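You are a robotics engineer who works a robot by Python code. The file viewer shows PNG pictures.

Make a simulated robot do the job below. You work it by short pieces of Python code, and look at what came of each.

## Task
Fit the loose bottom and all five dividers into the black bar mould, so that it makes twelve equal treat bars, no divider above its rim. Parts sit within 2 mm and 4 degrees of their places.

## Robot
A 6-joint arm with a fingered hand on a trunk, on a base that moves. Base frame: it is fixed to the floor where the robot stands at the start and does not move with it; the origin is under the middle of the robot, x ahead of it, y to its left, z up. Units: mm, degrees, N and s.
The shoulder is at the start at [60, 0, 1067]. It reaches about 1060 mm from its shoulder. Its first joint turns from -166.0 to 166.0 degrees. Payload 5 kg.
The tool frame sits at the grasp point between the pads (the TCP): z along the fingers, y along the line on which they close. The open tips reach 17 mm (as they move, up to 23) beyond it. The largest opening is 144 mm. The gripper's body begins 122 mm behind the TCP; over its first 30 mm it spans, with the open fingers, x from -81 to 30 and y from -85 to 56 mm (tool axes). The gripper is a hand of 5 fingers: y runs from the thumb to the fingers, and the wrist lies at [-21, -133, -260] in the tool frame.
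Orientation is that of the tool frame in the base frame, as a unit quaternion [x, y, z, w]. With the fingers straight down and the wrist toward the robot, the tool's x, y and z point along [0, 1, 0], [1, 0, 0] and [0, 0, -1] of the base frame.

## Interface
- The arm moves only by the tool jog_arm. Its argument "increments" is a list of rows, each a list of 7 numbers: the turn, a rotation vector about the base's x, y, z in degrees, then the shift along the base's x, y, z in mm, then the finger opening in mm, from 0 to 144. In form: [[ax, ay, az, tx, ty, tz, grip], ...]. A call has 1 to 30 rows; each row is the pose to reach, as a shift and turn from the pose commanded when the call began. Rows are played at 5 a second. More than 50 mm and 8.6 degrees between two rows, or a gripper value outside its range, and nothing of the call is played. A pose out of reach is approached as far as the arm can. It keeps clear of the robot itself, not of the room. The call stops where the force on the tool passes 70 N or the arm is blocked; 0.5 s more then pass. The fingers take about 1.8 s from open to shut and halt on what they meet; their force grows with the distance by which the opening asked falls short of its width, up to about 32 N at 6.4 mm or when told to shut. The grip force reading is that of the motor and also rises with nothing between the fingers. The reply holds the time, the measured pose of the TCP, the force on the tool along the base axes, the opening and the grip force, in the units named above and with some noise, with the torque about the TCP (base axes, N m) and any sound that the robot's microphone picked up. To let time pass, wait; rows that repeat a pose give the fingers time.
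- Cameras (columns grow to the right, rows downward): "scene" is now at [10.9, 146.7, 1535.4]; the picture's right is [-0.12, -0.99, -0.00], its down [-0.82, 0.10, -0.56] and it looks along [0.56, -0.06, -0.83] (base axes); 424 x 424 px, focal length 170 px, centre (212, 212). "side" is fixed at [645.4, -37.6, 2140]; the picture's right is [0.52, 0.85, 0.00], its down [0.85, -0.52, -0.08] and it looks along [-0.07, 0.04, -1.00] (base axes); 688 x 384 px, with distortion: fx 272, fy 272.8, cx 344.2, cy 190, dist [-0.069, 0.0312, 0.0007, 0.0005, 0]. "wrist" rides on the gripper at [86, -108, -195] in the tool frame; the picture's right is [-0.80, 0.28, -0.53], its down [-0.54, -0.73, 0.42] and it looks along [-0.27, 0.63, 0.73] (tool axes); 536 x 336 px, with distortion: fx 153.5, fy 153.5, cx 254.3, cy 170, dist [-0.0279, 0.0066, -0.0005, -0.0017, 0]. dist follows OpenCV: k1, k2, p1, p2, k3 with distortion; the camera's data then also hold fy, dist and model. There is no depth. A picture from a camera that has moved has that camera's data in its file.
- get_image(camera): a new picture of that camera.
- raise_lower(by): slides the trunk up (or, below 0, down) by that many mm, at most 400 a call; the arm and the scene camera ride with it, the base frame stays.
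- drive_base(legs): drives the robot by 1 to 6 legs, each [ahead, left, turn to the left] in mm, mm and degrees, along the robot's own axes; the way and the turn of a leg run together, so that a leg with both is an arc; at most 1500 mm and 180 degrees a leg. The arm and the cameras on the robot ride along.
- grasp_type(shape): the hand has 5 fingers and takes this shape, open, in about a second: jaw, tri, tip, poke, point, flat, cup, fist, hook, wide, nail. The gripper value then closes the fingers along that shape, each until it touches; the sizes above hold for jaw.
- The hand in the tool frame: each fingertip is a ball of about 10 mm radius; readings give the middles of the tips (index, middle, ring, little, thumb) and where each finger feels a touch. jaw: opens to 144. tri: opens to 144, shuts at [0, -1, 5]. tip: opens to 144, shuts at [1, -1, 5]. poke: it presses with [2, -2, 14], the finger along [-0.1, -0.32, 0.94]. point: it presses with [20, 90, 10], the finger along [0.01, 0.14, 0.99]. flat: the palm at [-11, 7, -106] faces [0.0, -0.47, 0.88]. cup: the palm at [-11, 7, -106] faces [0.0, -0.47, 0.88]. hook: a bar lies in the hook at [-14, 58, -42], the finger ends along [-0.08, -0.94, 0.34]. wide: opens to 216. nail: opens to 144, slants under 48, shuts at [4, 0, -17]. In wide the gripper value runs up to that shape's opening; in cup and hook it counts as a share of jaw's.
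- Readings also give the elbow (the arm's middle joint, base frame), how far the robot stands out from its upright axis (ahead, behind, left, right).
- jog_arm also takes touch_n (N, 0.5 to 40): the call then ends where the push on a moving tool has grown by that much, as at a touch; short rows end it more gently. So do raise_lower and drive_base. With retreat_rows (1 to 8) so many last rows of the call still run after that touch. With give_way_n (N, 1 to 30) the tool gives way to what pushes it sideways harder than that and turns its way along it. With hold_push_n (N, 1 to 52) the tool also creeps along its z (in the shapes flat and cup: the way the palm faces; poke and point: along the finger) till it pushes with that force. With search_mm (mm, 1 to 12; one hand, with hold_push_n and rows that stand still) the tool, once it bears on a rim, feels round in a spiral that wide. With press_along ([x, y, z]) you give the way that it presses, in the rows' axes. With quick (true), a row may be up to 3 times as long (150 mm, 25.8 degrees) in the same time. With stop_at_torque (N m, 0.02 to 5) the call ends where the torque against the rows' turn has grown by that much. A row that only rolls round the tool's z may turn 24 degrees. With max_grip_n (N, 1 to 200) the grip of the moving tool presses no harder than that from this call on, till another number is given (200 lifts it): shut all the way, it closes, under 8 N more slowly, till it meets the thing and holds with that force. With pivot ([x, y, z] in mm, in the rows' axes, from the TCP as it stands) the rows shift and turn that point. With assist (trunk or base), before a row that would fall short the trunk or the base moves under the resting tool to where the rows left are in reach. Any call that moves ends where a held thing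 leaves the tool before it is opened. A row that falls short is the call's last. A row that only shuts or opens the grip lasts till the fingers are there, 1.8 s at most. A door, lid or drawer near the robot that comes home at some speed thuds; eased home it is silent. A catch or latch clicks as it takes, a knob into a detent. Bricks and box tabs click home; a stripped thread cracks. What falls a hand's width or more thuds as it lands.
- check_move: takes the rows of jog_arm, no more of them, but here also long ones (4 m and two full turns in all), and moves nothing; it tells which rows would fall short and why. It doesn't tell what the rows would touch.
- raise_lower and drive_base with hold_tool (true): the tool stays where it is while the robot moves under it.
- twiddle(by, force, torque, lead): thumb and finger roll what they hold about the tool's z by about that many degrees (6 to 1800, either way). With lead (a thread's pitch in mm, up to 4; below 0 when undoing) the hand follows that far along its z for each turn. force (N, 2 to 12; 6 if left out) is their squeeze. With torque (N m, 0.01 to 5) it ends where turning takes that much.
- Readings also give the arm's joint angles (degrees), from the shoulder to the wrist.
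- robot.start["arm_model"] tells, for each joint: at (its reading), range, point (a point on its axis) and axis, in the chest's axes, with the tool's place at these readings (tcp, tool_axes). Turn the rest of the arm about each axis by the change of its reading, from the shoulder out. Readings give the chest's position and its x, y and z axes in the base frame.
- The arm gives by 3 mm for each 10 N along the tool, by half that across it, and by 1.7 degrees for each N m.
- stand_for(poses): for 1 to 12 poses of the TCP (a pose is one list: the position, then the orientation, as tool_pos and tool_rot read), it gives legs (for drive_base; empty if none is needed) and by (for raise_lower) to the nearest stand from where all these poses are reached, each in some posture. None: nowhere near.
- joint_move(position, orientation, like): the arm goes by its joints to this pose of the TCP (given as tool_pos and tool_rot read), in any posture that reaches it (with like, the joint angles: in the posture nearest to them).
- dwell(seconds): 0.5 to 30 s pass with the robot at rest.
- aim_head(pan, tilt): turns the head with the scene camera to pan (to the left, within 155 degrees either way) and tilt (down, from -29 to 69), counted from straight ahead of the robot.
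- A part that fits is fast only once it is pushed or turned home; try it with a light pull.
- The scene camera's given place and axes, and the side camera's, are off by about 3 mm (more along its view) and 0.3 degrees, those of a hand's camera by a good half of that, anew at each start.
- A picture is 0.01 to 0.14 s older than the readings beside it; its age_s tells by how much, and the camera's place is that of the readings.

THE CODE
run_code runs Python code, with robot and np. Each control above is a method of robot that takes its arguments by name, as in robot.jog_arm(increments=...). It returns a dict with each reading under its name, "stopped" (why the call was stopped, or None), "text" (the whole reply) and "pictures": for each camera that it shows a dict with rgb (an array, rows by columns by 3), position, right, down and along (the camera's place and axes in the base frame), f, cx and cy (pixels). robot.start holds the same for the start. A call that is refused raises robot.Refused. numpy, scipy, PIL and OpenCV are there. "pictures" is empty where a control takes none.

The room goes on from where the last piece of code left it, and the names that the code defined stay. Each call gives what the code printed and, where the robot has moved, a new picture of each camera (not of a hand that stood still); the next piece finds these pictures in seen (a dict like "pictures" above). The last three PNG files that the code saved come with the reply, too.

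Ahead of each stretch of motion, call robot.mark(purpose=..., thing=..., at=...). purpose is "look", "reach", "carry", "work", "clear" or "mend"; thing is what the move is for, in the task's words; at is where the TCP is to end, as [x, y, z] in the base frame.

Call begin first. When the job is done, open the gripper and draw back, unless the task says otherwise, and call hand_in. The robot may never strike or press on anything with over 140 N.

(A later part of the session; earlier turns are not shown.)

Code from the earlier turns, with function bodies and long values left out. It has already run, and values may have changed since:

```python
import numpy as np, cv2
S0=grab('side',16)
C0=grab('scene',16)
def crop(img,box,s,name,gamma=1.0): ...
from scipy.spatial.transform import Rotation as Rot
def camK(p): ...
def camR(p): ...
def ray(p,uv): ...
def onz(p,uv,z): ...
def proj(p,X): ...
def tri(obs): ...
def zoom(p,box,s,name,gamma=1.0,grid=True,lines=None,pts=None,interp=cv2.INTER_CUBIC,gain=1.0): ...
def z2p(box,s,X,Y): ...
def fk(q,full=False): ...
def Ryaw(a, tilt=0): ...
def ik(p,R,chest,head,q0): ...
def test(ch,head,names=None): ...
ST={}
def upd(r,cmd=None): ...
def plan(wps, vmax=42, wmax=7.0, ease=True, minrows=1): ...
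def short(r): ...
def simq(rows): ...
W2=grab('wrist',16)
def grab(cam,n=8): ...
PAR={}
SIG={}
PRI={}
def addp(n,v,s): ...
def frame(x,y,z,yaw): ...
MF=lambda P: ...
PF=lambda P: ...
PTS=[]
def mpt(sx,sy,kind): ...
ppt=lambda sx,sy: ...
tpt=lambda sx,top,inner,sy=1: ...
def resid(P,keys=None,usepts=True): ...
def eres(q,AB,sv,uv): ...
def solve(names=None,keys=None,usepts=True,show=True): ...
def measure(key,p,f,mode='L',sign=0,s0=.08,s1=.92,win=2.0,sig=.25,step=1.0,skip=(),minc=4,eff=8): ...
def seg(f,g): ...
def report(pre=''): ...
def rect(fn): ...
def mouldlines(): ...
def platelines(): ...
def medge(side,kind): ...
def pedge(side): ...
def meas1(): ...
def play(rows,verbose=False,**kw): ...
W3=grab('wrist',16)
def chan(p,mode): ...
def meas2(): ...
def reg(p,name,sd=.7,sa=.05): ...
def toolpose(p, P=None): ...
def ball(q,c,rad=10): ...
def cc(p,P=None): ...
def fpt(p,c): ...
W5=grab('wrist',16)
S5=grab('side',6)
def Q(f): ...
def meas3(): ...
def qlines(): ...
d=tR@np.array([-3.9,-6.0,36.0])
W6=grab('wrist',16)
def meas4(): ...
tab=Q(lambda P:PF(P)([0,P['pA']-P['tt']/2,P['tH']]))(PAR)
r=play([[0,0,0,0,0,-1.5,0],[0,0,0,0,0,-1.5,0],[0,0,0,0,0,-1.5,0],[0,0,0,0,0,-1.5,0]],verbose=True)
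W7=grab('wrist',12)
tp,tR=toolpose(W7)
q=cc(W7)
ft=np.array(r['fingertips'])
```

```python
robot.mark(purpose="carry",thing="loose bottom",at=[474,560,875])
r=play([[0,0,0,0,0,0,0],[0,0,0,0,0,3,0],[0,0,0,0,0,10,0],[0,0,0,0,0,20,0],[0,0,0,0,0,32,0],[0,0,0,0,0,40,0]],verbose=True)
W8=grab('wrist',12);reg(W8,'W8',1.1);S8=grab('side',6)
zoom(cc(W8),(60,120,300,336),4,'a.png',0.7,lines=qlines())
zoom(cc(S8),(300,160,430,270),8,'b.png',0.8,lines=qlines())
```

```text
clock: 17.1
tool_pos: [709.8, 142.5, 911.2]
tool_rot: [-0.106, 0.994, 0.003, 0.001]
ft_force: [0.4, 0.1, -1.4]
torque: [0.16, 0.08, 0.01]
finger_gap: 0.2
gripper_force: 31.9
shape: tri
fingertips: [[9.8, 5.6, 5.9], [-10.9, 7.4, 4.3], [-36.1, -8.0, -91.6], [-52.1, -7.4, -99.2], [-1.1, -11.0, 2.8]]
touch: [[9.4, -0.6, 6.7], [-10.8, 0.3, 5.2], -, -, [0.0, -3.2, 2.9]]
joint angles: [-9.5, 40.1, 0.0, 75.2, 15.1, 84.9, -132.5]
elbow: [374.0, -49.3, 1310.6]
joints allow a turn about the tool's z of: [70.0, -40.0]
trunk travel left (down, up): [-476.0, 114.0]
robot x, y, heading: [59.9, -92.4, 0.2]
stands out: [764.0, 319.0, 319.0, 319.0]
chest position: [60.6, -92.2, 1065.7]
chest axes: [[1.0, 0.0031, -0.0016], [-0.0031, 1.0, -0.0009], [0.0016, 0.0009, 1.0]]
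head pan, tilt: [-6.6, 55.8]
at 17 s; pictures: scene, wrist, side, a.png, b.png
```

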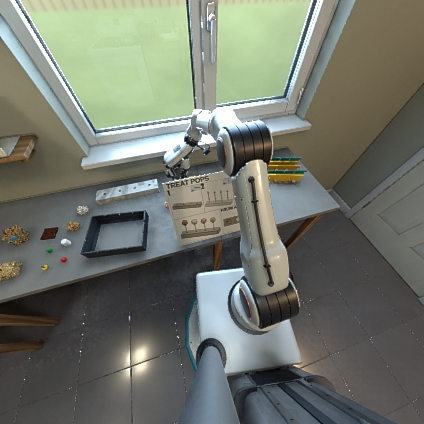

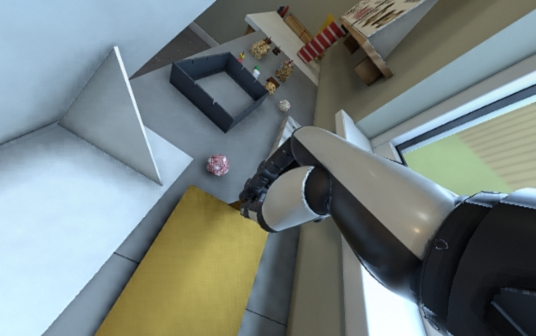

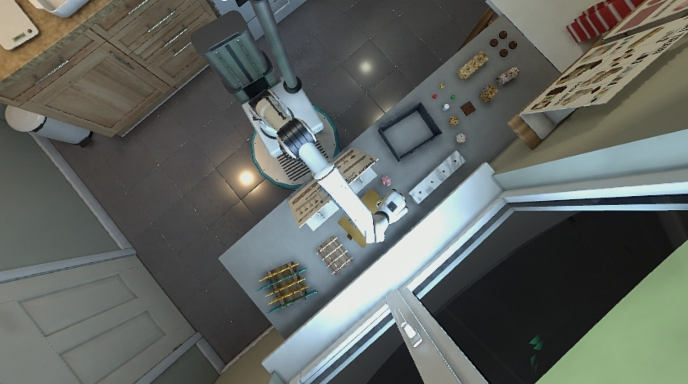

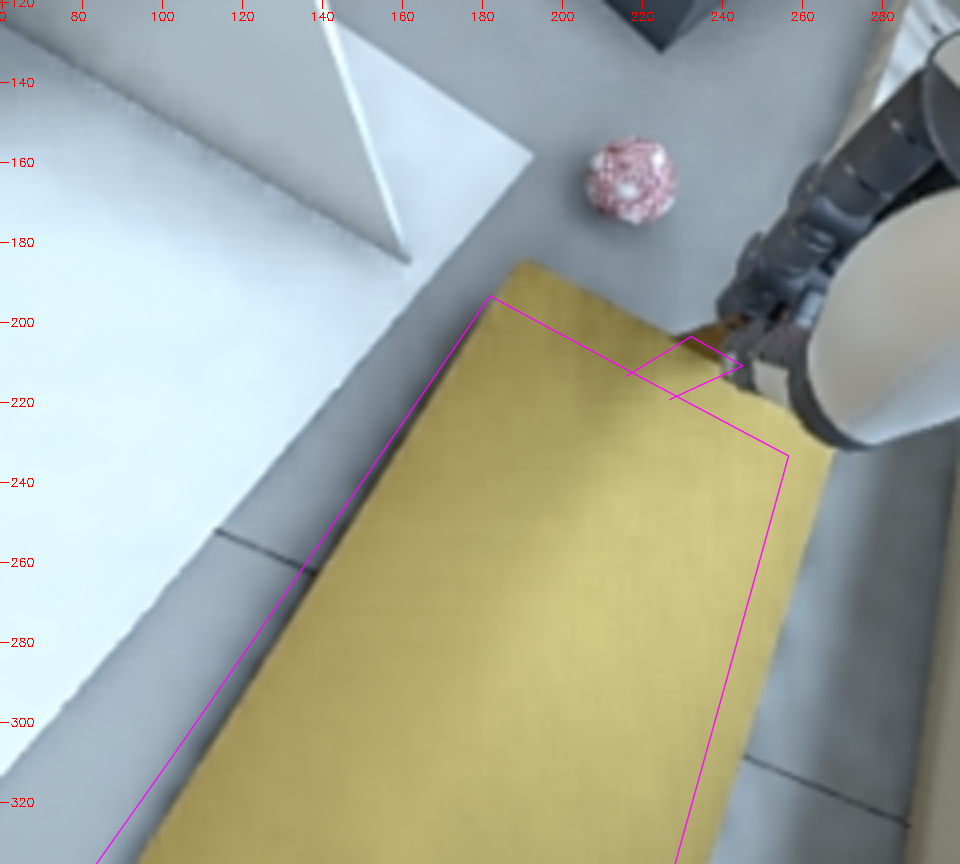

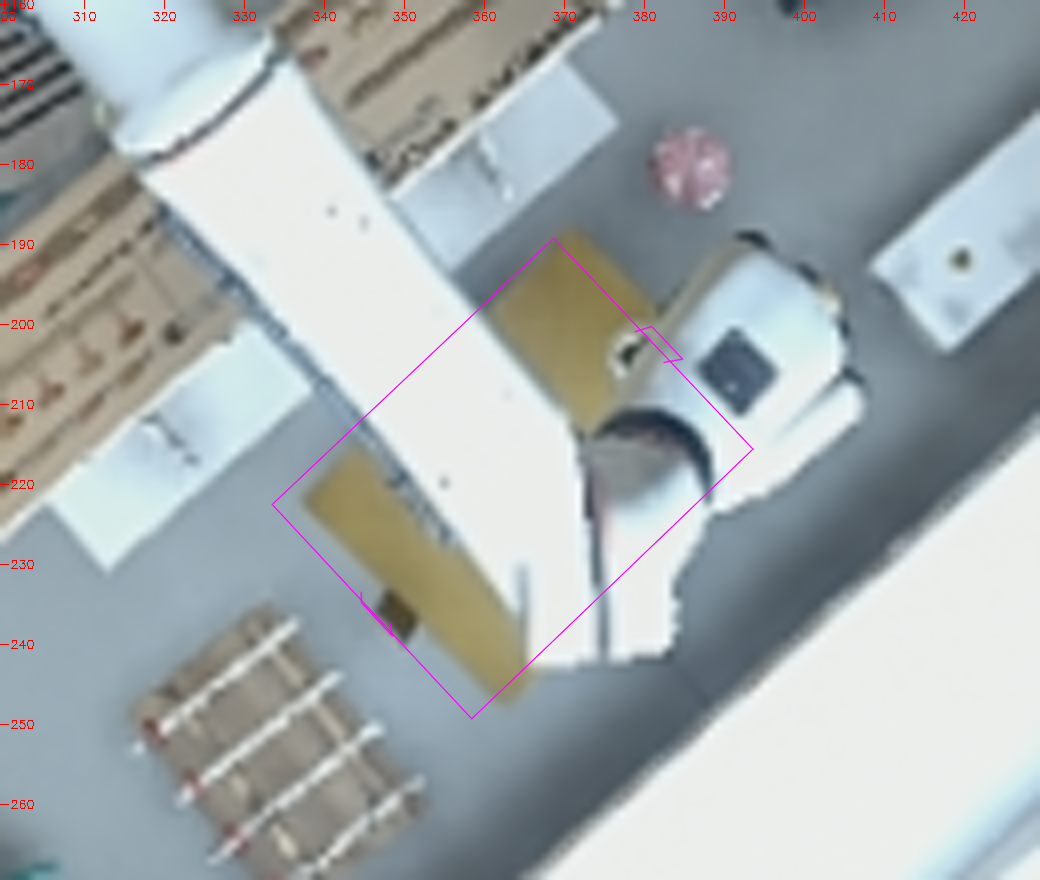

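```python
# plate pose in the tool frame: origin = centre of the gripped tab's top; plate axes: x across, y to the gripped end, z up
R_nom=np.array([[-1,0,0],[0,1,0],[0,0,-1.]])
def HP(name,pic):
    for n,v,s_ in [('x',.3,2),('y',-1,2),('z',-7.5,2),('a',8,10),('b',0,5),('c',0,5)]:
        if name+n not in PAR: addp(name+n,v,s_)
    def pose(P):
        tp,tR=toolpose(pic,P); R=tR@R_nom@Rot.from_euler('xyz',[P[name+k] for k in 'abc'],degrees=True).as_matrix()
        return tp+tR@np.array([P[name+k] for k in 'xyz']),R
    def wrap(f):
        def g(P):
            L=np.array(f({**P,'px':0,'py':-(P['pA']-P['tt']/2),'z0':-P['tH'],'pyaw':0})); o,R=pose(P); return L@R.T+o
        return g
    return wrap,pose
def wlines(wrap):
    c=[(-1,-1),(1,-1),(1,1),(-1,1),(-1,-1)];L=[np.array([wrap(ppt(*a))(PAR) for a in c])]
    for sy in(1,-1): L.append(np.array([wrap(tpt(*a,sy))(PAR) for a in [(-1,0,1),(-1,1,1),(1,1,1),(1,0,1)]]))
    return L
H8,pose8=HP('h8',W8);n8=['h8'+k for k in 'xyzabc']+['W8_d'+a for a in 'xyz']
b=(300,160)
for f,q in [(ppt(-1,-1),(300,497)),(ppt(1,-1),(513,708)),(ppt(-1,1),(572,226)),(tpt(-1,1,0,-1),(374,615)),(tpt(1,1,0,-1),(403,645))]: PTS.append((S8,H8(f),z2p(b,8,*q),.5))
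PTS.append((W8,H8(ppt(-1,1)),z2p((60,120),4,524,256),.6))
solve(n8)
def meas8():
    for sd,kd,s0,s1 in [('R','foot',.06,.94),('L','top',.06,.7),('L','hole',.08,.8),('N','top',.15,.95)]:
        measure(f'W8m{sd}{kd}',W8,medge(sd,kd),win=1.8,s0=s0,s1=s1)
    for sd in 'NFL': measure('W8p'+sd,W8,H8(pedge(sd)),'Y',skip=[(.35,1)] if sd in 'LR' else (),s0=.05,s1=.85,win=3)
    measure('S8pR',S8,H8(pedge('R')),'B',skip=[(.35,.65)],sig=.3)
for i in range(3): meas8();solve(n8,show=i==2)
report('W8');print(wlines(H8)[0].round(1))
zoom(cc(W8),(60,120,300,336),4,'a.png',0.7,lines=wlines(H8))
zoom(cc(S8),(300,160,430,270),8,'b.png',0.8,lines=wlines(H8))
```

```text
rms 0.38 h8x=0.68±1.51 h8y=-1.31±1.67 h8z=-6.39±1.93 h8a=10.67±1.24 h8b=-1.86±1.14 h8c=2.14±0.41 W8_dx=-0.56±1.05 W8_dy=0.36±1.01 W8_dz=-0.06±1.10
rms 0.37 h8x=0.30±0.88 h8y=-0.70±0.87 h8z=-5.41±0.95 h8a=9.25±0.40 h8b=-1.08±0.58 h8c=1.81±0.15 W8_dx=0.12±0.44 W8_dy=0.62±0.46 W8_dz=0.29±0.35
W8mRfoot:n64 m+0.01 s0.06 | W8mLtop:n36 m-0.02 s0.19 | W8mLhole:n31 m+0.10 s0.06 | W8mNtop:n42 m+0.01 s0.50 | W8pN:n167 m+0.00 s0.05 | W8pF:n103 m-0.00 s0.08 | W8pL:n27 m-0.02 s0.09 | 
[[676.8 -93.3 800.5]
 [849.2 -50.3 803.9]
 [791.6 177.3 843.3]
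 [619.3 134.3 839.9]
 [676.8 -93.3 800.5]]
at 17 s; pictures: a.png, b.png
```

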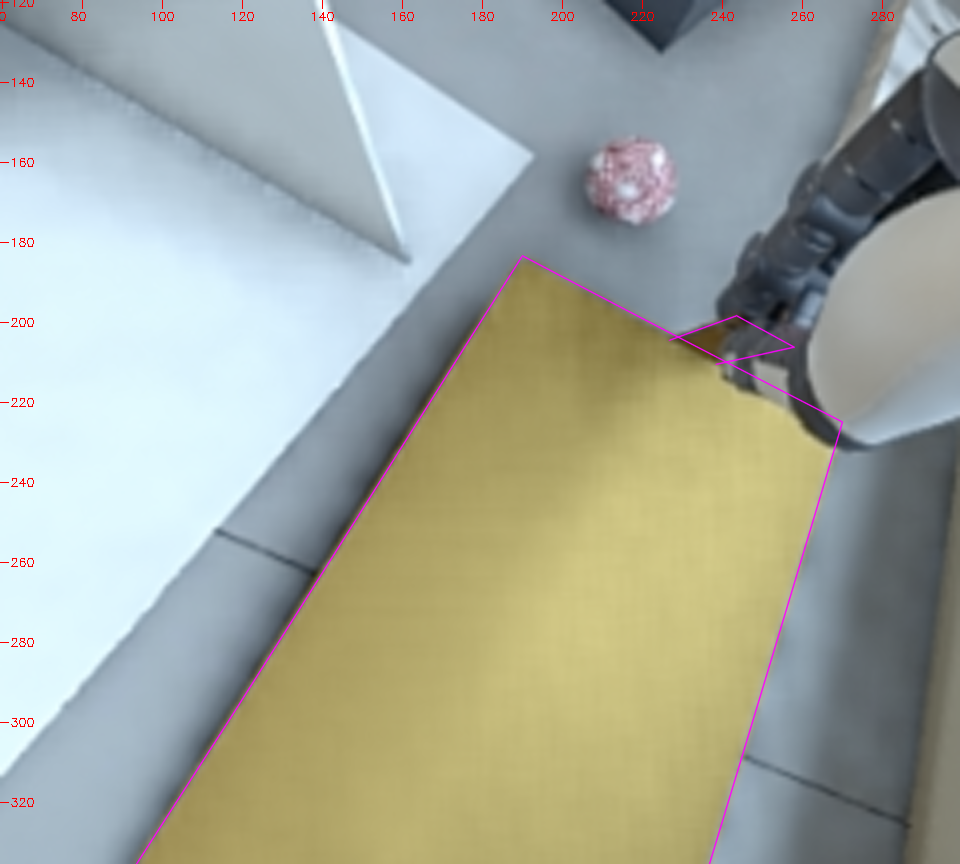

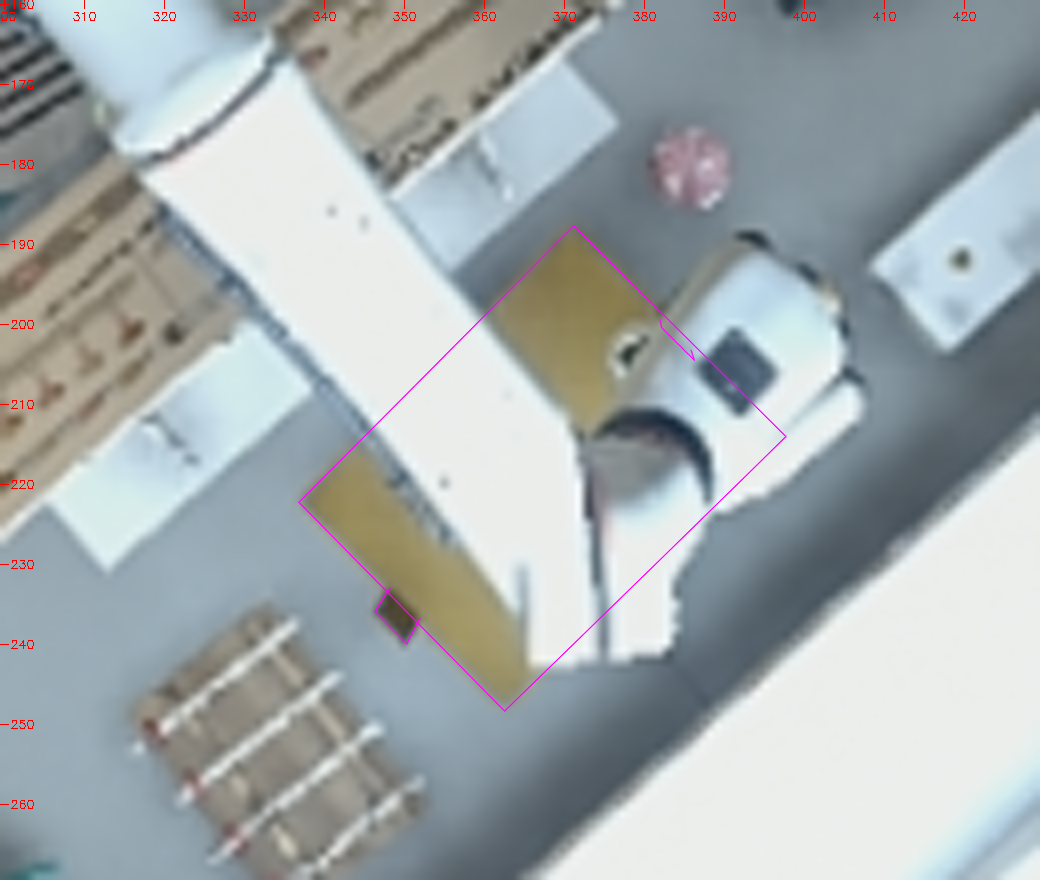

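```python
ax=ST['R'][:,0]
r=play([list(ax*a)+[0,0,h,0] for a,h in[(2,0),(5,1),(8,2),(11,3),(12,3),(12,3),(12,3),(12,3)]],verbose=True)
W9=grab('wrist',12);reg(W9,'W9',1.1);S9=grab('side',6)
H9,pose9=HP('h9',W9)
for k in 'xyzbc': PAR['h9'+k]=PAR['h8'+k]
PAR['h9a']=15
zoom(cc(W9),(60,120,300,336),4,'a.png',0.7,lines=wlines(H9))
zoom(cc(S9),(300,160,430,270),8,'b.png',0.8,lines=wlines(H9))
```

```text
clock: 18.8
tool_pos: [707.5, 144.7, 915.3]
tool_rot: [-0.105, 0.989, -0.101, 0.01]
ft_force: [-0.5, 0.2, -2.4]
mean force: [-0.37, 0.15, -2.3]
torque: [0.25, 0.08, 0.0]
finger_gap: 0.2
gripper_force: 32.0
shape: tri
fingertips: [[9.8, 5.6, 5.9], [-10.9, 7.4, 4.3], [-35.1, -6.9, -92.9], [-52.1, -7.4, -99.2], [-1.1, -11.0, 2.8]]
touch: [[9.2, -1.0, 7.9], [-9.3, -0.1, 8.8], -, -, [0.6, -4.9, -0.2]]
joint angles: [-14.6, 38.5, 0.0, 74.1, 4.3, 81.0, -120.9]
elbow: [363.6, -28.8, 1319.7]
joints allow a turn about the tool's z of: [60.0, -40.0]
trunk travel left (down, up): [-476.0, 114.0]
robot x, y, heading: [59.9, -92.4, 0.2]
stands out: [745.0, 319.0, 324.0, 319.0]
chest position: [60.6, -92.1, 1065.7]
chest axes: [[1.0, 0.0031, -0.0016], [-0.0032, 1.0, -0.001], [0.0016, 0.001, 1.0]]
head pan, tilt: [-6.6, 55.8]
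at 19 s; pictures: scene, wrist, side, a.png, b.png
```

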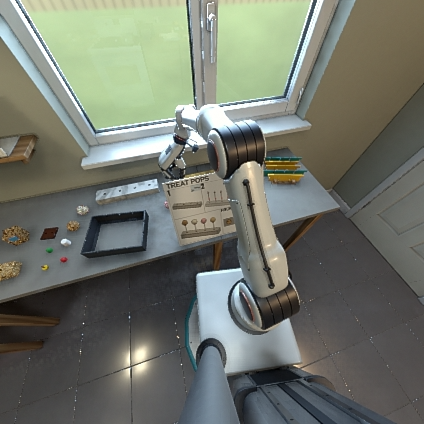

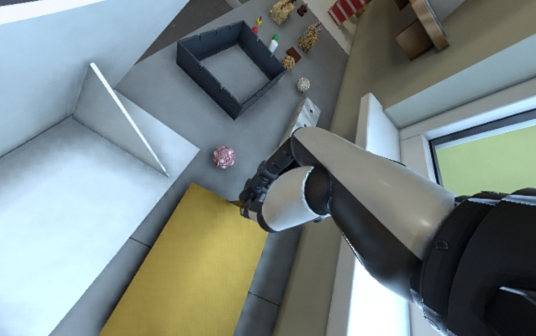

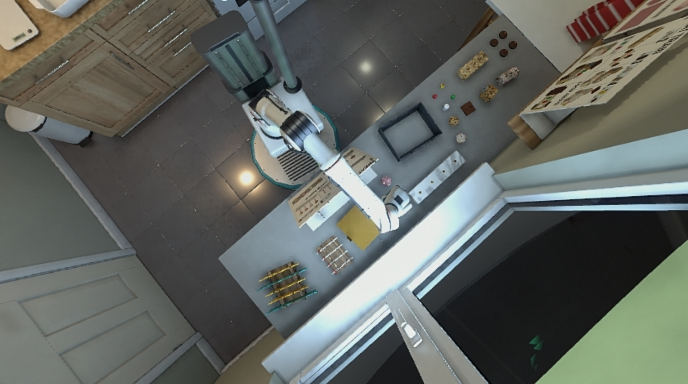

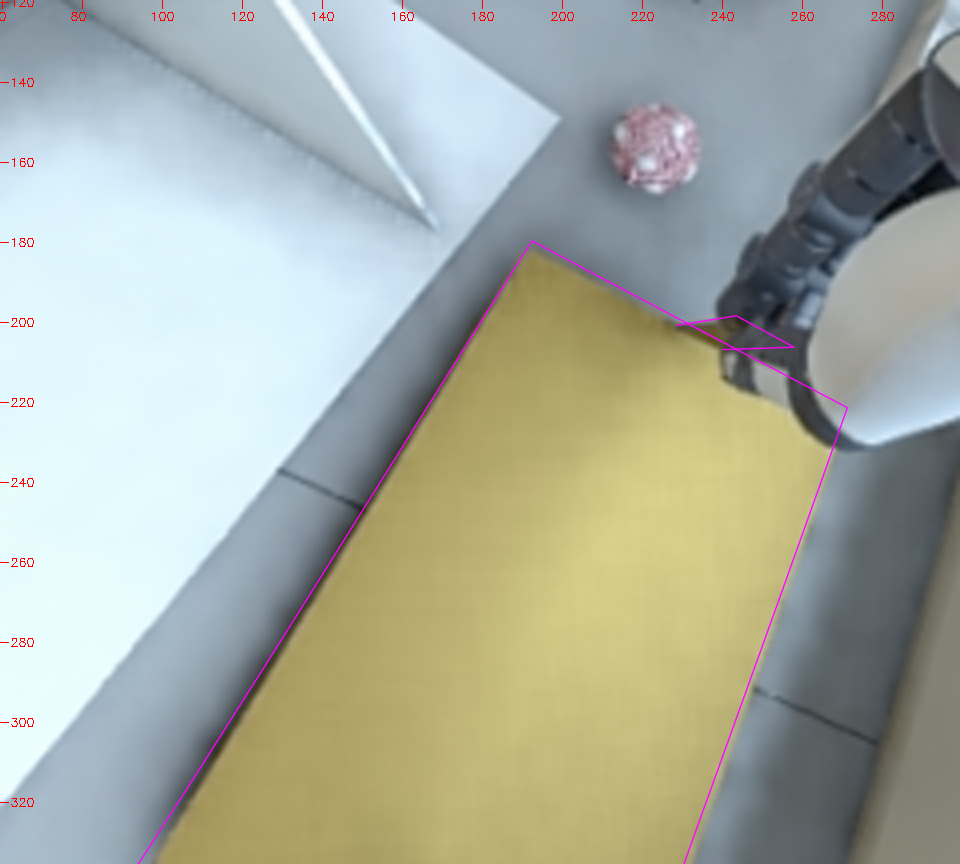

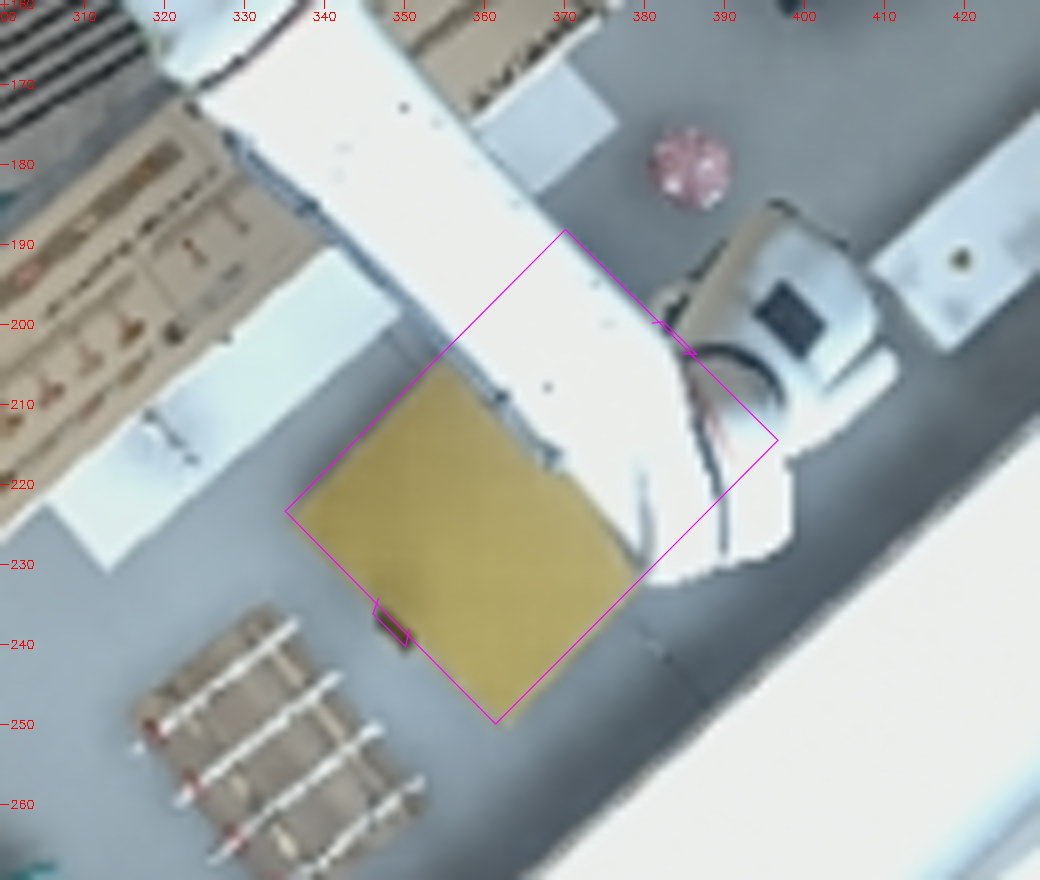

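```python
n9=['h9'+k for k in 'xyzabc']+['W9_d'+a for a in 'xyz']
def meas9():
    for sd,kd,s0,s1 in [('R','foot',.06,.94),('L','top',.06,.7),('L','hole',.08,.8),('N','top',.15,.95)]:
        measure(f'W9m{sd}{kd}',W9,medge(sd,kd),win=1.8,s0=s0,s1=s1)
    for sd in 'NFL': measure('W9p'+sd,W9,H9(pedge(sd)),'Y',skip=[(.35,1)] if sd in 'LR' else (),s0=.05,s1=.85,win=3)
    measure('S9pR',S9,H9(pedge('R')),'B',skip=[(.35,.65)],sig=.3)
    for sd in 'NF': measure('S9p'+sd,S9,H9(pedge(sd)),'B',s0=.05,s1=.45,sig=.3)
for i in range(3): meas9();solve(n9,show=i==2)
report('W9');report('S9');print(wlines(H9)[0].round(1))
print('shelf',tri([(S0,(507,122)),(C0,(58,147))]))
o,Rp=pose9(PAR);tp,tR=toolpose(W9)
Rrel=tR.T@Rp; trel=tR.T@(o-tp)
def tool_for_plate(cx,cy,zb,yaw,pitch=0,roll=0):
    # plate centre (underside) at cx,cy,zb ; pitch>0: far end low
    R=Rot.from_euler('z',yaw,degrees=True).as_matrix()@Rot.from_euler('xy',[pitch,roll],degrees=True).as_matrix()
    o=np.array([cx,cy,zb])+R@[0,PAR['pA']-PAR['tt']/2,PAR['tH']]; Rt=R@Rrel.T
    return o-Rt@trel,Rt
pe,Re=tool_for_plate(PAR['mx'],PAR['my'],PAR['z0']+PAR['mH']+28,PAR['myaw'],1.0);print(pe)
p1,R1=tool_for_plate(718,90,900,13,1); p2,R2=tool_for_plate(655,330,908,9,1);p3,R3=tool_for_plate(540,425,903,3,1)
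rows=plan([(ST['p']+[-1,3,40],None,0),(p1,R1,0),(p2,R2,0),(p3,R3,0),(pe,Re,0)],vmax=28)
print(len(rows))
for o_ in simq(rows)[::2]: print(o_)
```

```text
rms 0.43 h9x=-2.50±1.22 h9y=-4.26±0.96 h9z=-7.55±1.28 h9a=15.06±0.42 h9b=0.25±0.84 h9c=2.86±0.26 W9_dx=-1.55±0.37 W9_dy=1.65±0.42 W9_dz=-0.78±0.35
W9mRfoot:n69 m+0.07 s0.14 | W9mLtop:n42 m-0.13 s0.39 | W9mLhole:n35 m-0.13 s0.08 | W9mNtop:n53 m+0.41 s0.46 | W9pN:n159 m-0.14 s0.14 | W9pF:n103 m-0.01 s0.07 | W9pL:n27 m+0.01 s0.14 | 
S9pR:n20 m-0.23 s0.34 | S9pN:n19 m+1.16 s0.19 | S9pF:n19 m+0.59 s0.80 | 
[[ 679.4 -103.5  832.2]
 [ 851.2  -57.9  829.8]
 [ 790.4  171.7  844.3]
 [ 618.6  126.1  846.7]
 [ 679.4 -103.5  832.2]]
shelf (array([ 679. ,  692.9, 1117.1]), [array([-0.06,  0.1 ]), array([-0.13, -0.04])])
[471.85488143 561.00384004 956.86752543]
22
([707.0, 145.0, 929.0], [-15.0, 38.0, 0.0, 73.0, 3.0, 83.0, -121.0], np.float64(0.0))
([700.0, 168.0, 966.0], [-17.0, 36.0, 0.0, 71.0, 1.0, 86.0, -117.0], np.float64(0.0))
([685.0, 220.0, 974.0], [-23.0, 35.0, 0.0, 70.0, -0.0, 83.0, -109.0], np.float64(0.0))
([675.0, 274.0, 976.0], [-27.0, 38.0, 0.0, 66.0, -0.0, 82.0, -102.0], np.float64(0.0))
([665.0, 328.0, 979.0], [-32.0, 41.0, 0.0, 60.0, -2.0, 83.0, -96.0], np.float64(0.0))
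([655.0, 382.0, 980.0], [-36.0, 46.0, 0.0, 52.0, -4.0, 84.0, -91.0], np.float64(0.0))
([639.0, 435.0, 980.0], [-40.0, 51.0, 0.0, 43.0, -6.0, 87.0, -85.0], np.float64(0.0))
([611.0, 482.0, 980.0], [-45.0, 54.0, 0.0, 38.0, -8.0, 87.0, -78.0], np.float64(0.0))
([571.0, 519.0, 978.0], [-49.0, 53.0, 0.0, 39.0, -8.0, 83.0, -70.0], np.float64(0.0))
([523.0, 547.0, 974.0], [-54.0, 50.0, 0.0, 46.0, -8.0, 77.0, -62.0], np.float64(0.0))
([481.0, 559.0, 960.0], [-57.0, 47.0, 0.0, 54.0, -7.0, 70.0, -56.0], np.float64(0.0))
at 19 s; pictures: none, as the robot has not moved
```

```python
p2,R2=tool_for_plate(640,305,908,9,1);p3,R3=tool_for_plate(540,412,903,3,1)
rows=plan([(ST['p']+[-1,3,40],None,0),(p1,R1,0),(p2,R2,0),(p3,R3,0),(pe,Re,0)],vmax=28)
c=robot.check_move(increments=rows.round(2).tolist())['text'];print(c)
assert 'every row' in c
r=play(rows,verbose=True)
W10=grab('wrist',16);reg(W10,'W10',1.1);S10=grab('side',6);C10=grab('scene',6)
H10,pose10=HP('h10',W10)
for k in 'xyzabc': PAR['h10'+k]=PAR['h9'+k]
zoom(cc(W10),(60,120,320,336),4,'a.png',0.7,lines=wlines(H10)+mouldlines())
zoom(cc(S10),(360,85,460,175),10,'b.png',0.7,lines=wlines(H10)+mouldlines())
zoom(cc(C10),(60,180,170,275),10,'c.png',0.7,lines=wlines(H10)+mouldlines())
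```

```text
every row is in reach
fingertips at the last pose, as now bent (base frame): [[463.0, 564.0, 948.0], [484.0, 565.0, 950.0], [506.0, 575.0, 1048.0], [523.0, 575.0, 1055.0], [473.0, 548.0, 954.0]]
clock: 23.5
tool_pos: [474.6, 561.4, 955.4]
tool_rot: [0.014, 0.992, -0.124, 0.006]
ft_force: [-0.2, -0.5, -2.9]
torque: [0.28, -0.03, 0.03]
finger_gap: 0.2
gripper_force: 31.8
shape: tri
fingertips: [[14.5, 4.7, 5.8], [-11.7, 7.4, 5.5], [-35.0, -5.9, -92.5], [-52.1, -7.4, -99.2], [0.2, -10.9, 4.0]]
touch: [[13.1, -1.1, 7.9], [-13.2, -0.7, 7.8], -, -, [0.9, -4.7, 0.0]]
joint angles: [-57.8, 46.4, 0.0, 54.6, -6.8, 69.5, -54.5]
elbow: [270.0, 145.2, 1284.3]
joints allow a turn about the tool's z of: [100.0, -20.0]
trunk travel left (down, up): [-476.0, 114.0]
robot x, y, heading: [59.9, -92.4, 0.2]
stands out: [505.0, 319.0, 743.0, 319.0]
chest position: [61.0, -91.8, 1066.5]
chest axes: [[1.0, 0.0031, -0.0008], [-0.0031, 1.0, -0.0024], [0.0008, 0.0024, 1.0]]
head pan, tilt: [-6.6, 55.8]
at 23 s; pictures: scene, wrist, side, a.png, b.png, c.png
```

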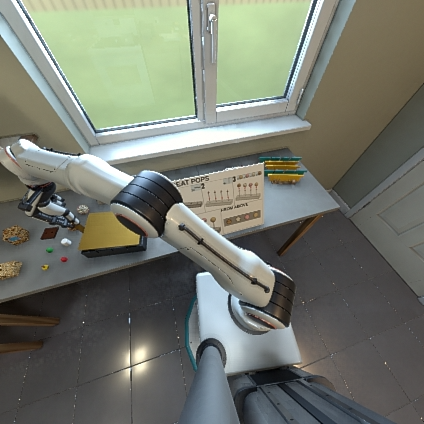

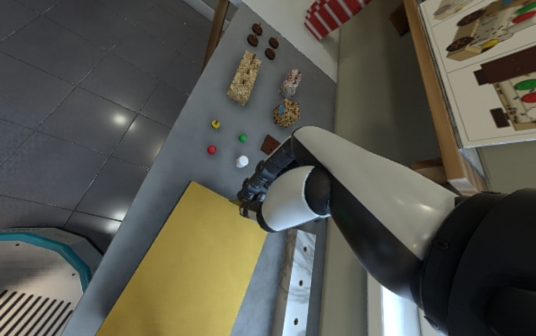

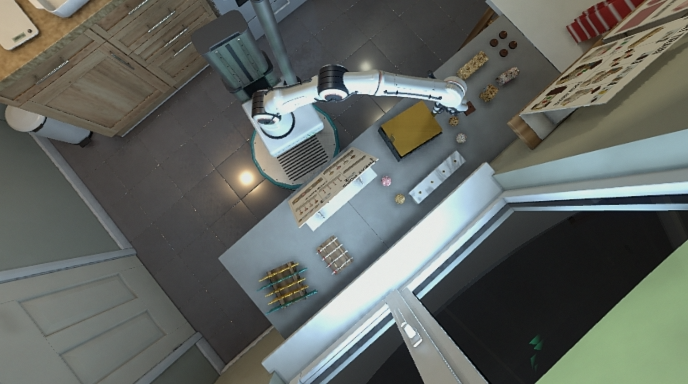

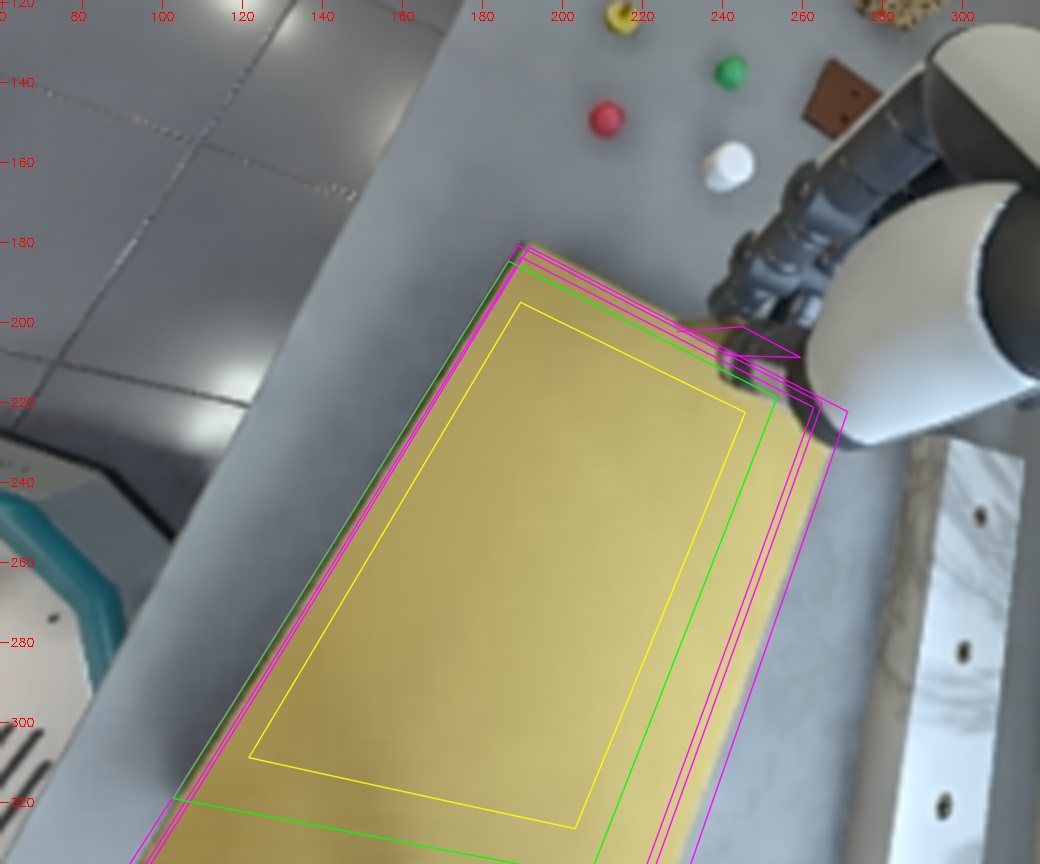

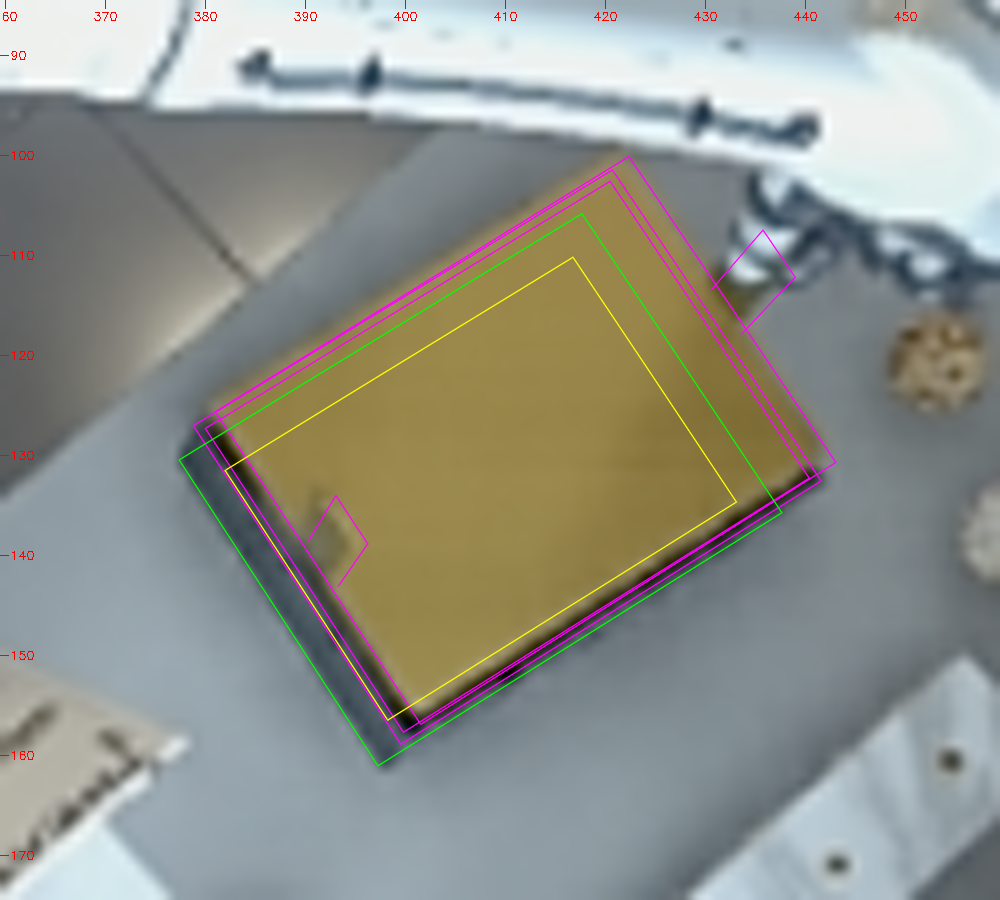

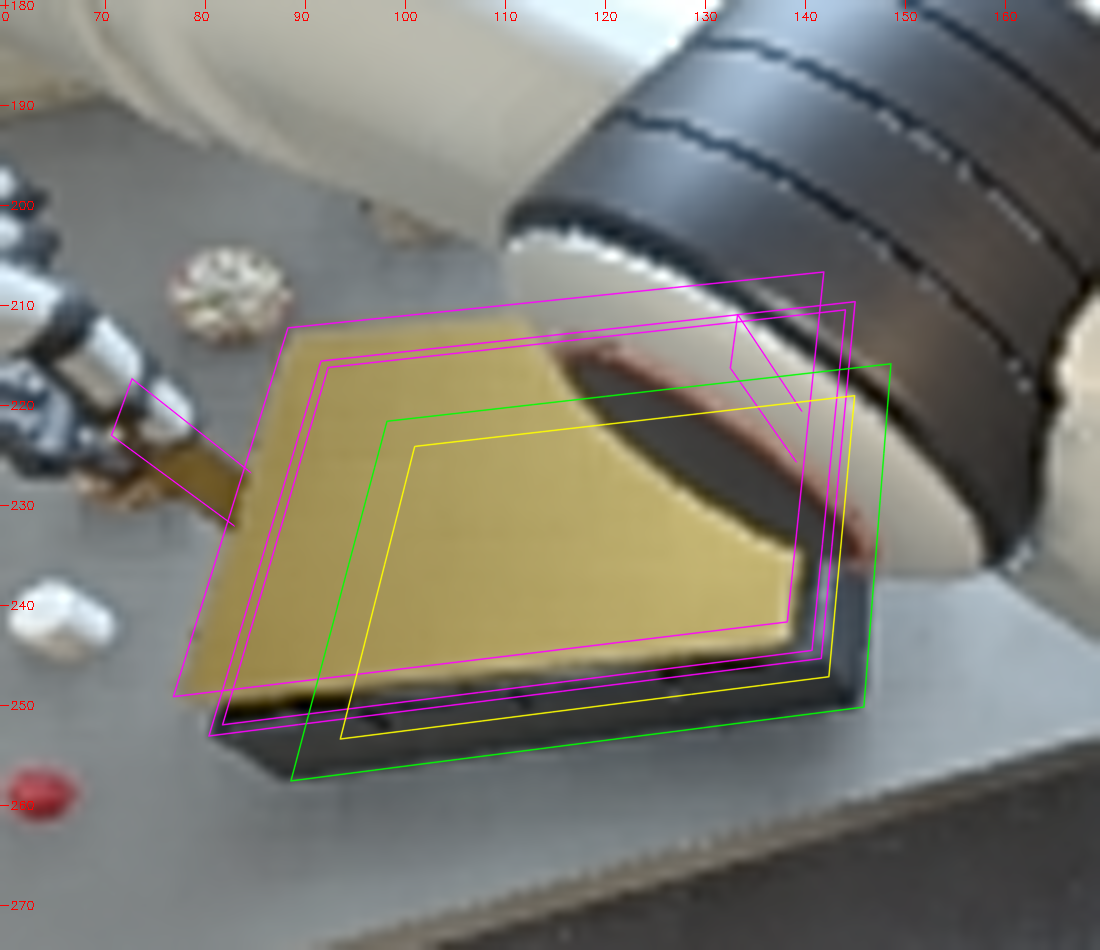

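```python
reg(C10,'C10',1.1,.04)
for k in 'xyz': SIG['h10'+k]=2.5;PRI['h10'+k]=dict(x=0,y=-1.5,z=-6)[k]
def pedge_b(side):
    a,b={'N':((-1,-1),(-1,1)),'F':((1,-1),(1,1)),'R':((-1,-1),(1,-1)),'L':((-1,1),(1,1))}[side]
    g=lambda sx,sy:(lambda P:PF(P)([sx*P['pB'],sy*P['pA'],0]))
    return seg(g(*a),g(*b))
def meas10(W,S,C,H,t):
    for sd in 'NFL': measure(f'W{t}p'+sd,W,H(pedge(sd)),'Y',skip=[(.35,1)] if sd in 'LR' else (),s0=.05,s1=.85,win=3)
    for sd in 'NFRL': measure(f'S{t}p'+sd,S,H(pedge(sd)),'Y',skip=[(.3,.7)] if sd in 'LR' else (),sig=.3,win=2)
    measure(f'C{t}pN',C,H(pedge_b('N')),'Y',sig=.3,win=2.5);measure(f'C{t}pF',C,H(pedge('F')),'Y',s0=.65,sig=.3,win=2)
    measure(f'C{t}pL',C,H(pedge('L')),'Y',skip=[(.35,.7)],sig=.3);measure(f'C{t}pR',C,H(pedge_b('R')),'Y',s0=.03,s1=.17,sig=.3,eff=3)
    measure(f'C{t}mN',C,medge('N','foot'),win=1.3,sig=.3);measure(f'C{t}mR',C,medge('R','foot'),win=1.3,s0=.05,s1=.35,sig=.3)
    measure(f'C{t}mvNL',C,seg(mpt(-1,1,'foot'),mpt(-1,1,'top')),s0=.2,s1=.8,eff=3,sig=.3)
    measure(f'S{t}mR',S,medge('R','foot'),win=1.3,sig=.3)
def remeasY():
    for sd in 'NFLR': measure('S0p'+sd,S0,pedge(sd),'Y',skip=[(.35,.65)] if sd in 'LR' else (),sig=.3)
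    for nm,p,w,sk in [('W2',W2,lambda f:f,(.35,.65)),('W3',W3,lambda f:f,(.35,1)),('W5',W5,Q,(.35,1)),('W6',W6,Q,(.35,1))]:
        for sd in 'NFL': measure(nm+'p'+sd,p,w(pedge(sd)),'Y',skip=[sk] if sd=='L' else (),s0=.05,s1=.85)
    measure('S5pR',S5,Q(pedge('R')),'Y',skip=[(.35,.65)],sig=.3);measure('S5pN',S5,Q(pedge('N')),'Y',s0=.05,s1=.25,sig=.3)
    measure('S8pR',S8,H8(pedge('R')),'Y',skip=[(.35,.65)],sig=.3);measure('S9pR',S9,H9(pedge('R')),'Y',skip=[(.35,.65)],sig=.3)
    for sd in 'NF': measure('S9p'+sd,S9,H9(pedge(sd)),'Y',s0=.05,s1=.45,sig=.3)
n10=['h10'+k for k in 'xyzabc']+['W10_d'+a for a in 'xyz']+['C10_d'+a for a in 'xyz']
remeasY()
for i in range(2): meas10(W10,S10,C10,H10,10);solve(n10,show=False)
import time;t0=time.time()
meas10(W10,S10,C10,H10,10);solve();print(time.time()-t0)
for k in('W10','S10','C10','W9','S9','S0'):report(k)
def inM(X): 
    a=np.radians(PAR['myaw']);R=np.array([[np.cos(a),-np.sin(a),0],[np.sin(a),np.cos(a),0],[0,0,1]]);return (np.array(X)-[PAR['mx'],PAR['my'],PAR['z0']])@R
print(inM(wlines(H10)[0][:4]).round(1))
zoom(cc(W10),(60,120,320,336),4,'a.png',0.7,lines=wlines(H10)+mouldlines()[2:3])
zoom(cc(S10),(360,85,460,175),10,'b.png',0.7,lines=wlines(H10)+mouldlines()[2:3])
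zoom(cc(C10),(60,180,170,275),10,'c.png',0.7,lines=wlines(H10)+mouldlines()[2:3])
```

```text
rms 0.35 side_t0=0.77±2.71 side_r0=-0.23±0.15 side_t1=3.90±3.47 side_r1=0.04±0.13 side_t2=-1.33±2.72 side_r2=0.09±0.19 scene_t0=0.15±2.11 scene_r0=0.40±0.17 scene_t1=-1.38±2.55 scene_r1=0.03±0.15 scene_t2=1.20±2.47 scene_r2=-0.32±0.16 wrist_t0=2.37±0.81 wrist_r0=0.19±0.09 wrist_t1=0.13±0.86 wrist_r1=0.18±0.11 wrist_t2=1.77±1.27 wrist_r2=-0.22±0.10 pp=-0.60±0.20 z0=800.75±1.31 mx=477.12±0.95 my=443.89±1.37 myaw=1.14±0.14 mB=92.36±0.25 mA=123.63±0.31 mt=4.23±1.46 mH=56.08±0.24 lw=12.74±1.48 lh=3.00±2.00 px=723.28±0.87 py=54.66±1.19 pyaw=11.89±0.14 pB=88.63±0.24 pA=118.74±0.35 pt=1.97±0.78 tw=12.91±0.18 tH=78.59±0.96 tt=3.31±0.34 W2_dx=-0.01±0.59 W2_ax=0.04±0.04 W2_dy=-0.51±0.57 W2_ay=0.03±0.05 W2_dz=-0.23±0.48 W2_az=0.01±0.04 W3_dx=0.64±0.57 W3_ax=-0.00±0.04 W3_dy=0.41±0.53 W3_ay=0.03±0.05 W3_dz=-0.26±0.43 W3_az=-0.01±0.04 bdx=2.44±1.74 bdy=-0.54±1.37 bda=0.10±0.18 W1_dx=-0.00±1.10 W1_ax=-0.00±0.05 W1_dy=-0.00±1.10 W1_ay=-0.00±0.05 W1_dz=0.00±0.70 W1_az=0.00±0.05 fy=0.58±1.12 fz=-0.51±1.24 W4_dx=0.77±0.77 W4_ax=-0.05±0.05 W4_dy=0.28±0.64 W4_ay=-0.05±0.06 W4_dz=0.67±0.65 W4_az=-0.01±0.05 W5_dx=-0.77±0.61 W5_ax=-0.00±0.04 W5_dy=-0.53±0.54 W5_ay=0.04±0.05 W5_dz=-0.53±0.45 W5_az=0.05±0.05 qx=730.21±0.91 qy=28.00±1.20 qyaw=12.21±0.14 W6_dx=-1.69±0.63 W6_ax=0.04±0.04 W6_dy=-0.07±0.54 W6_ay=-0.05±0.06 W6_dz=-0.06±0.47 W6_az=-0.07±0.05 W7_dx=0.00±1.10 W7_ax=-0.00±0.05 W7_dy=-0.00±1.10 W7_ay=-0.00±0.05 W7_dz=-0.00±1.10 W7_az=0.00±0.05 W8_dx=0.16±0.69 W8_ax=-0.01±0.04 W8_dy=0.50±0.62 W8_ay=-0.00±0.05 W8_dz=0.08±0.63 W8_az=0.01±0.05 h8x=0.24±1.06 h8y=-0.66±1.17 h8z=-6.62±1.26 h8a=9.26±0.41 h8b=-0.82±0.62 h8c=1.73±0.20 W9_dx=0.46±0.61 W9_ax=-0.00±0.04 W9_dy=0.56±0.61 W9_ay=0.01±0.05 W9_dz=0.39±0.62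 W9_az=-0.01±0.04 h9x=0.36±1.33 h9y=-3.07±1.28 h9z=-6.40±1.44 h9a=15.38±0.42 h9b=-1.42±0.85 h9c=2.49±0.29 W10_dx=-0.69±0.96 W10_ax=0.00±0.05 W10_dy=-0.47±0.98 W10_ay=0.01±0.05 W10_dz=0.60±0.93 W10_az=0.00±0.05 h10x=-0.14±0.80 h10y=-3.58±1.15 h10z=-6.72±1.22 h10a=16.23±0.32 h10b=-0.11±0.35 h10c=2.23±0.19 C10_dx=0.07±0.70 C10_ax=-0.01±0.04 C10_dy=0.01±0.71 C10_ay=0.01±0.04 C10_dz=0.46±0.97 C10_az=-0.00±0.04
19.44184899330139
W10pN:n159 m-0.01 s0.06 | W10pF:n104 m+0.00 s0.07 | W10pL:n27 m-0.00 s0.06 | 
S10pN:n40 m+0.04 s0.06 | S10pF:n41 m+0.11 s0.09 | S10pR:n16 m+0.00 s0.07 | S10pL:n16 m+0.05 s0.22 | S10mR:n30 m-0.13 s0.11 | 
C10pN:n52 m-0.08 s0.14 | C10pF:n14 m-0.02 s0.08 | C10pL:n19 m-0.09 s0.11 | C10pR:n5 m+0.07 s0.13 | C10mN:n48 m+0.03 s0.12 | C10mR:n11 m+0.07 s0.17 | C10mvNL:n5 m+0.21 s0.17 | 
W9mRfoot:n69 m+0.06 s0.12 | W9mLtop:n42 m+0.11 s0.39 | W9mLhole:n35 m+0.00 s0.08 | W9mNtop:n53 m+0.06 s0.46 | W9pN:n159 m+0.00 s0.07 | W9pF:n103 m-0.02 s0.07 | W9pL:n27 m+0.02 s0.08 | 
S9pR:n20 m+0.02 s0.08 | S9pN:n19 m-0.09 s0.04 | S9pF:n19 m+0.04 s0.08 | 
S0mLtop:n26 m+0.08 s0.28 | S0mRfoot:n25 m-0.12 s0.10 | S0mNhole:n28 m-0.13 s0.10 | S0mLhole:n20 m-0.03 s0.13 | S0mFhole:n28 m-0.26 s0.11 | S0pN:n40 m+0.23 s0.08 | S0pF:n40 m-0.12 s0.08 | S0pL:n20 m+0.19 s0.10 | S0pR:n20 m-0.05 s0.14 | 
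[[ -91.6 -116.6   77.5]
 [  85.7 -117.6   79.3]
 [  86.9  119.8   87.1]
 [ -90.4  120.7   85.3]]
at 23 s; pictures: a.png, b.png, c.png
```

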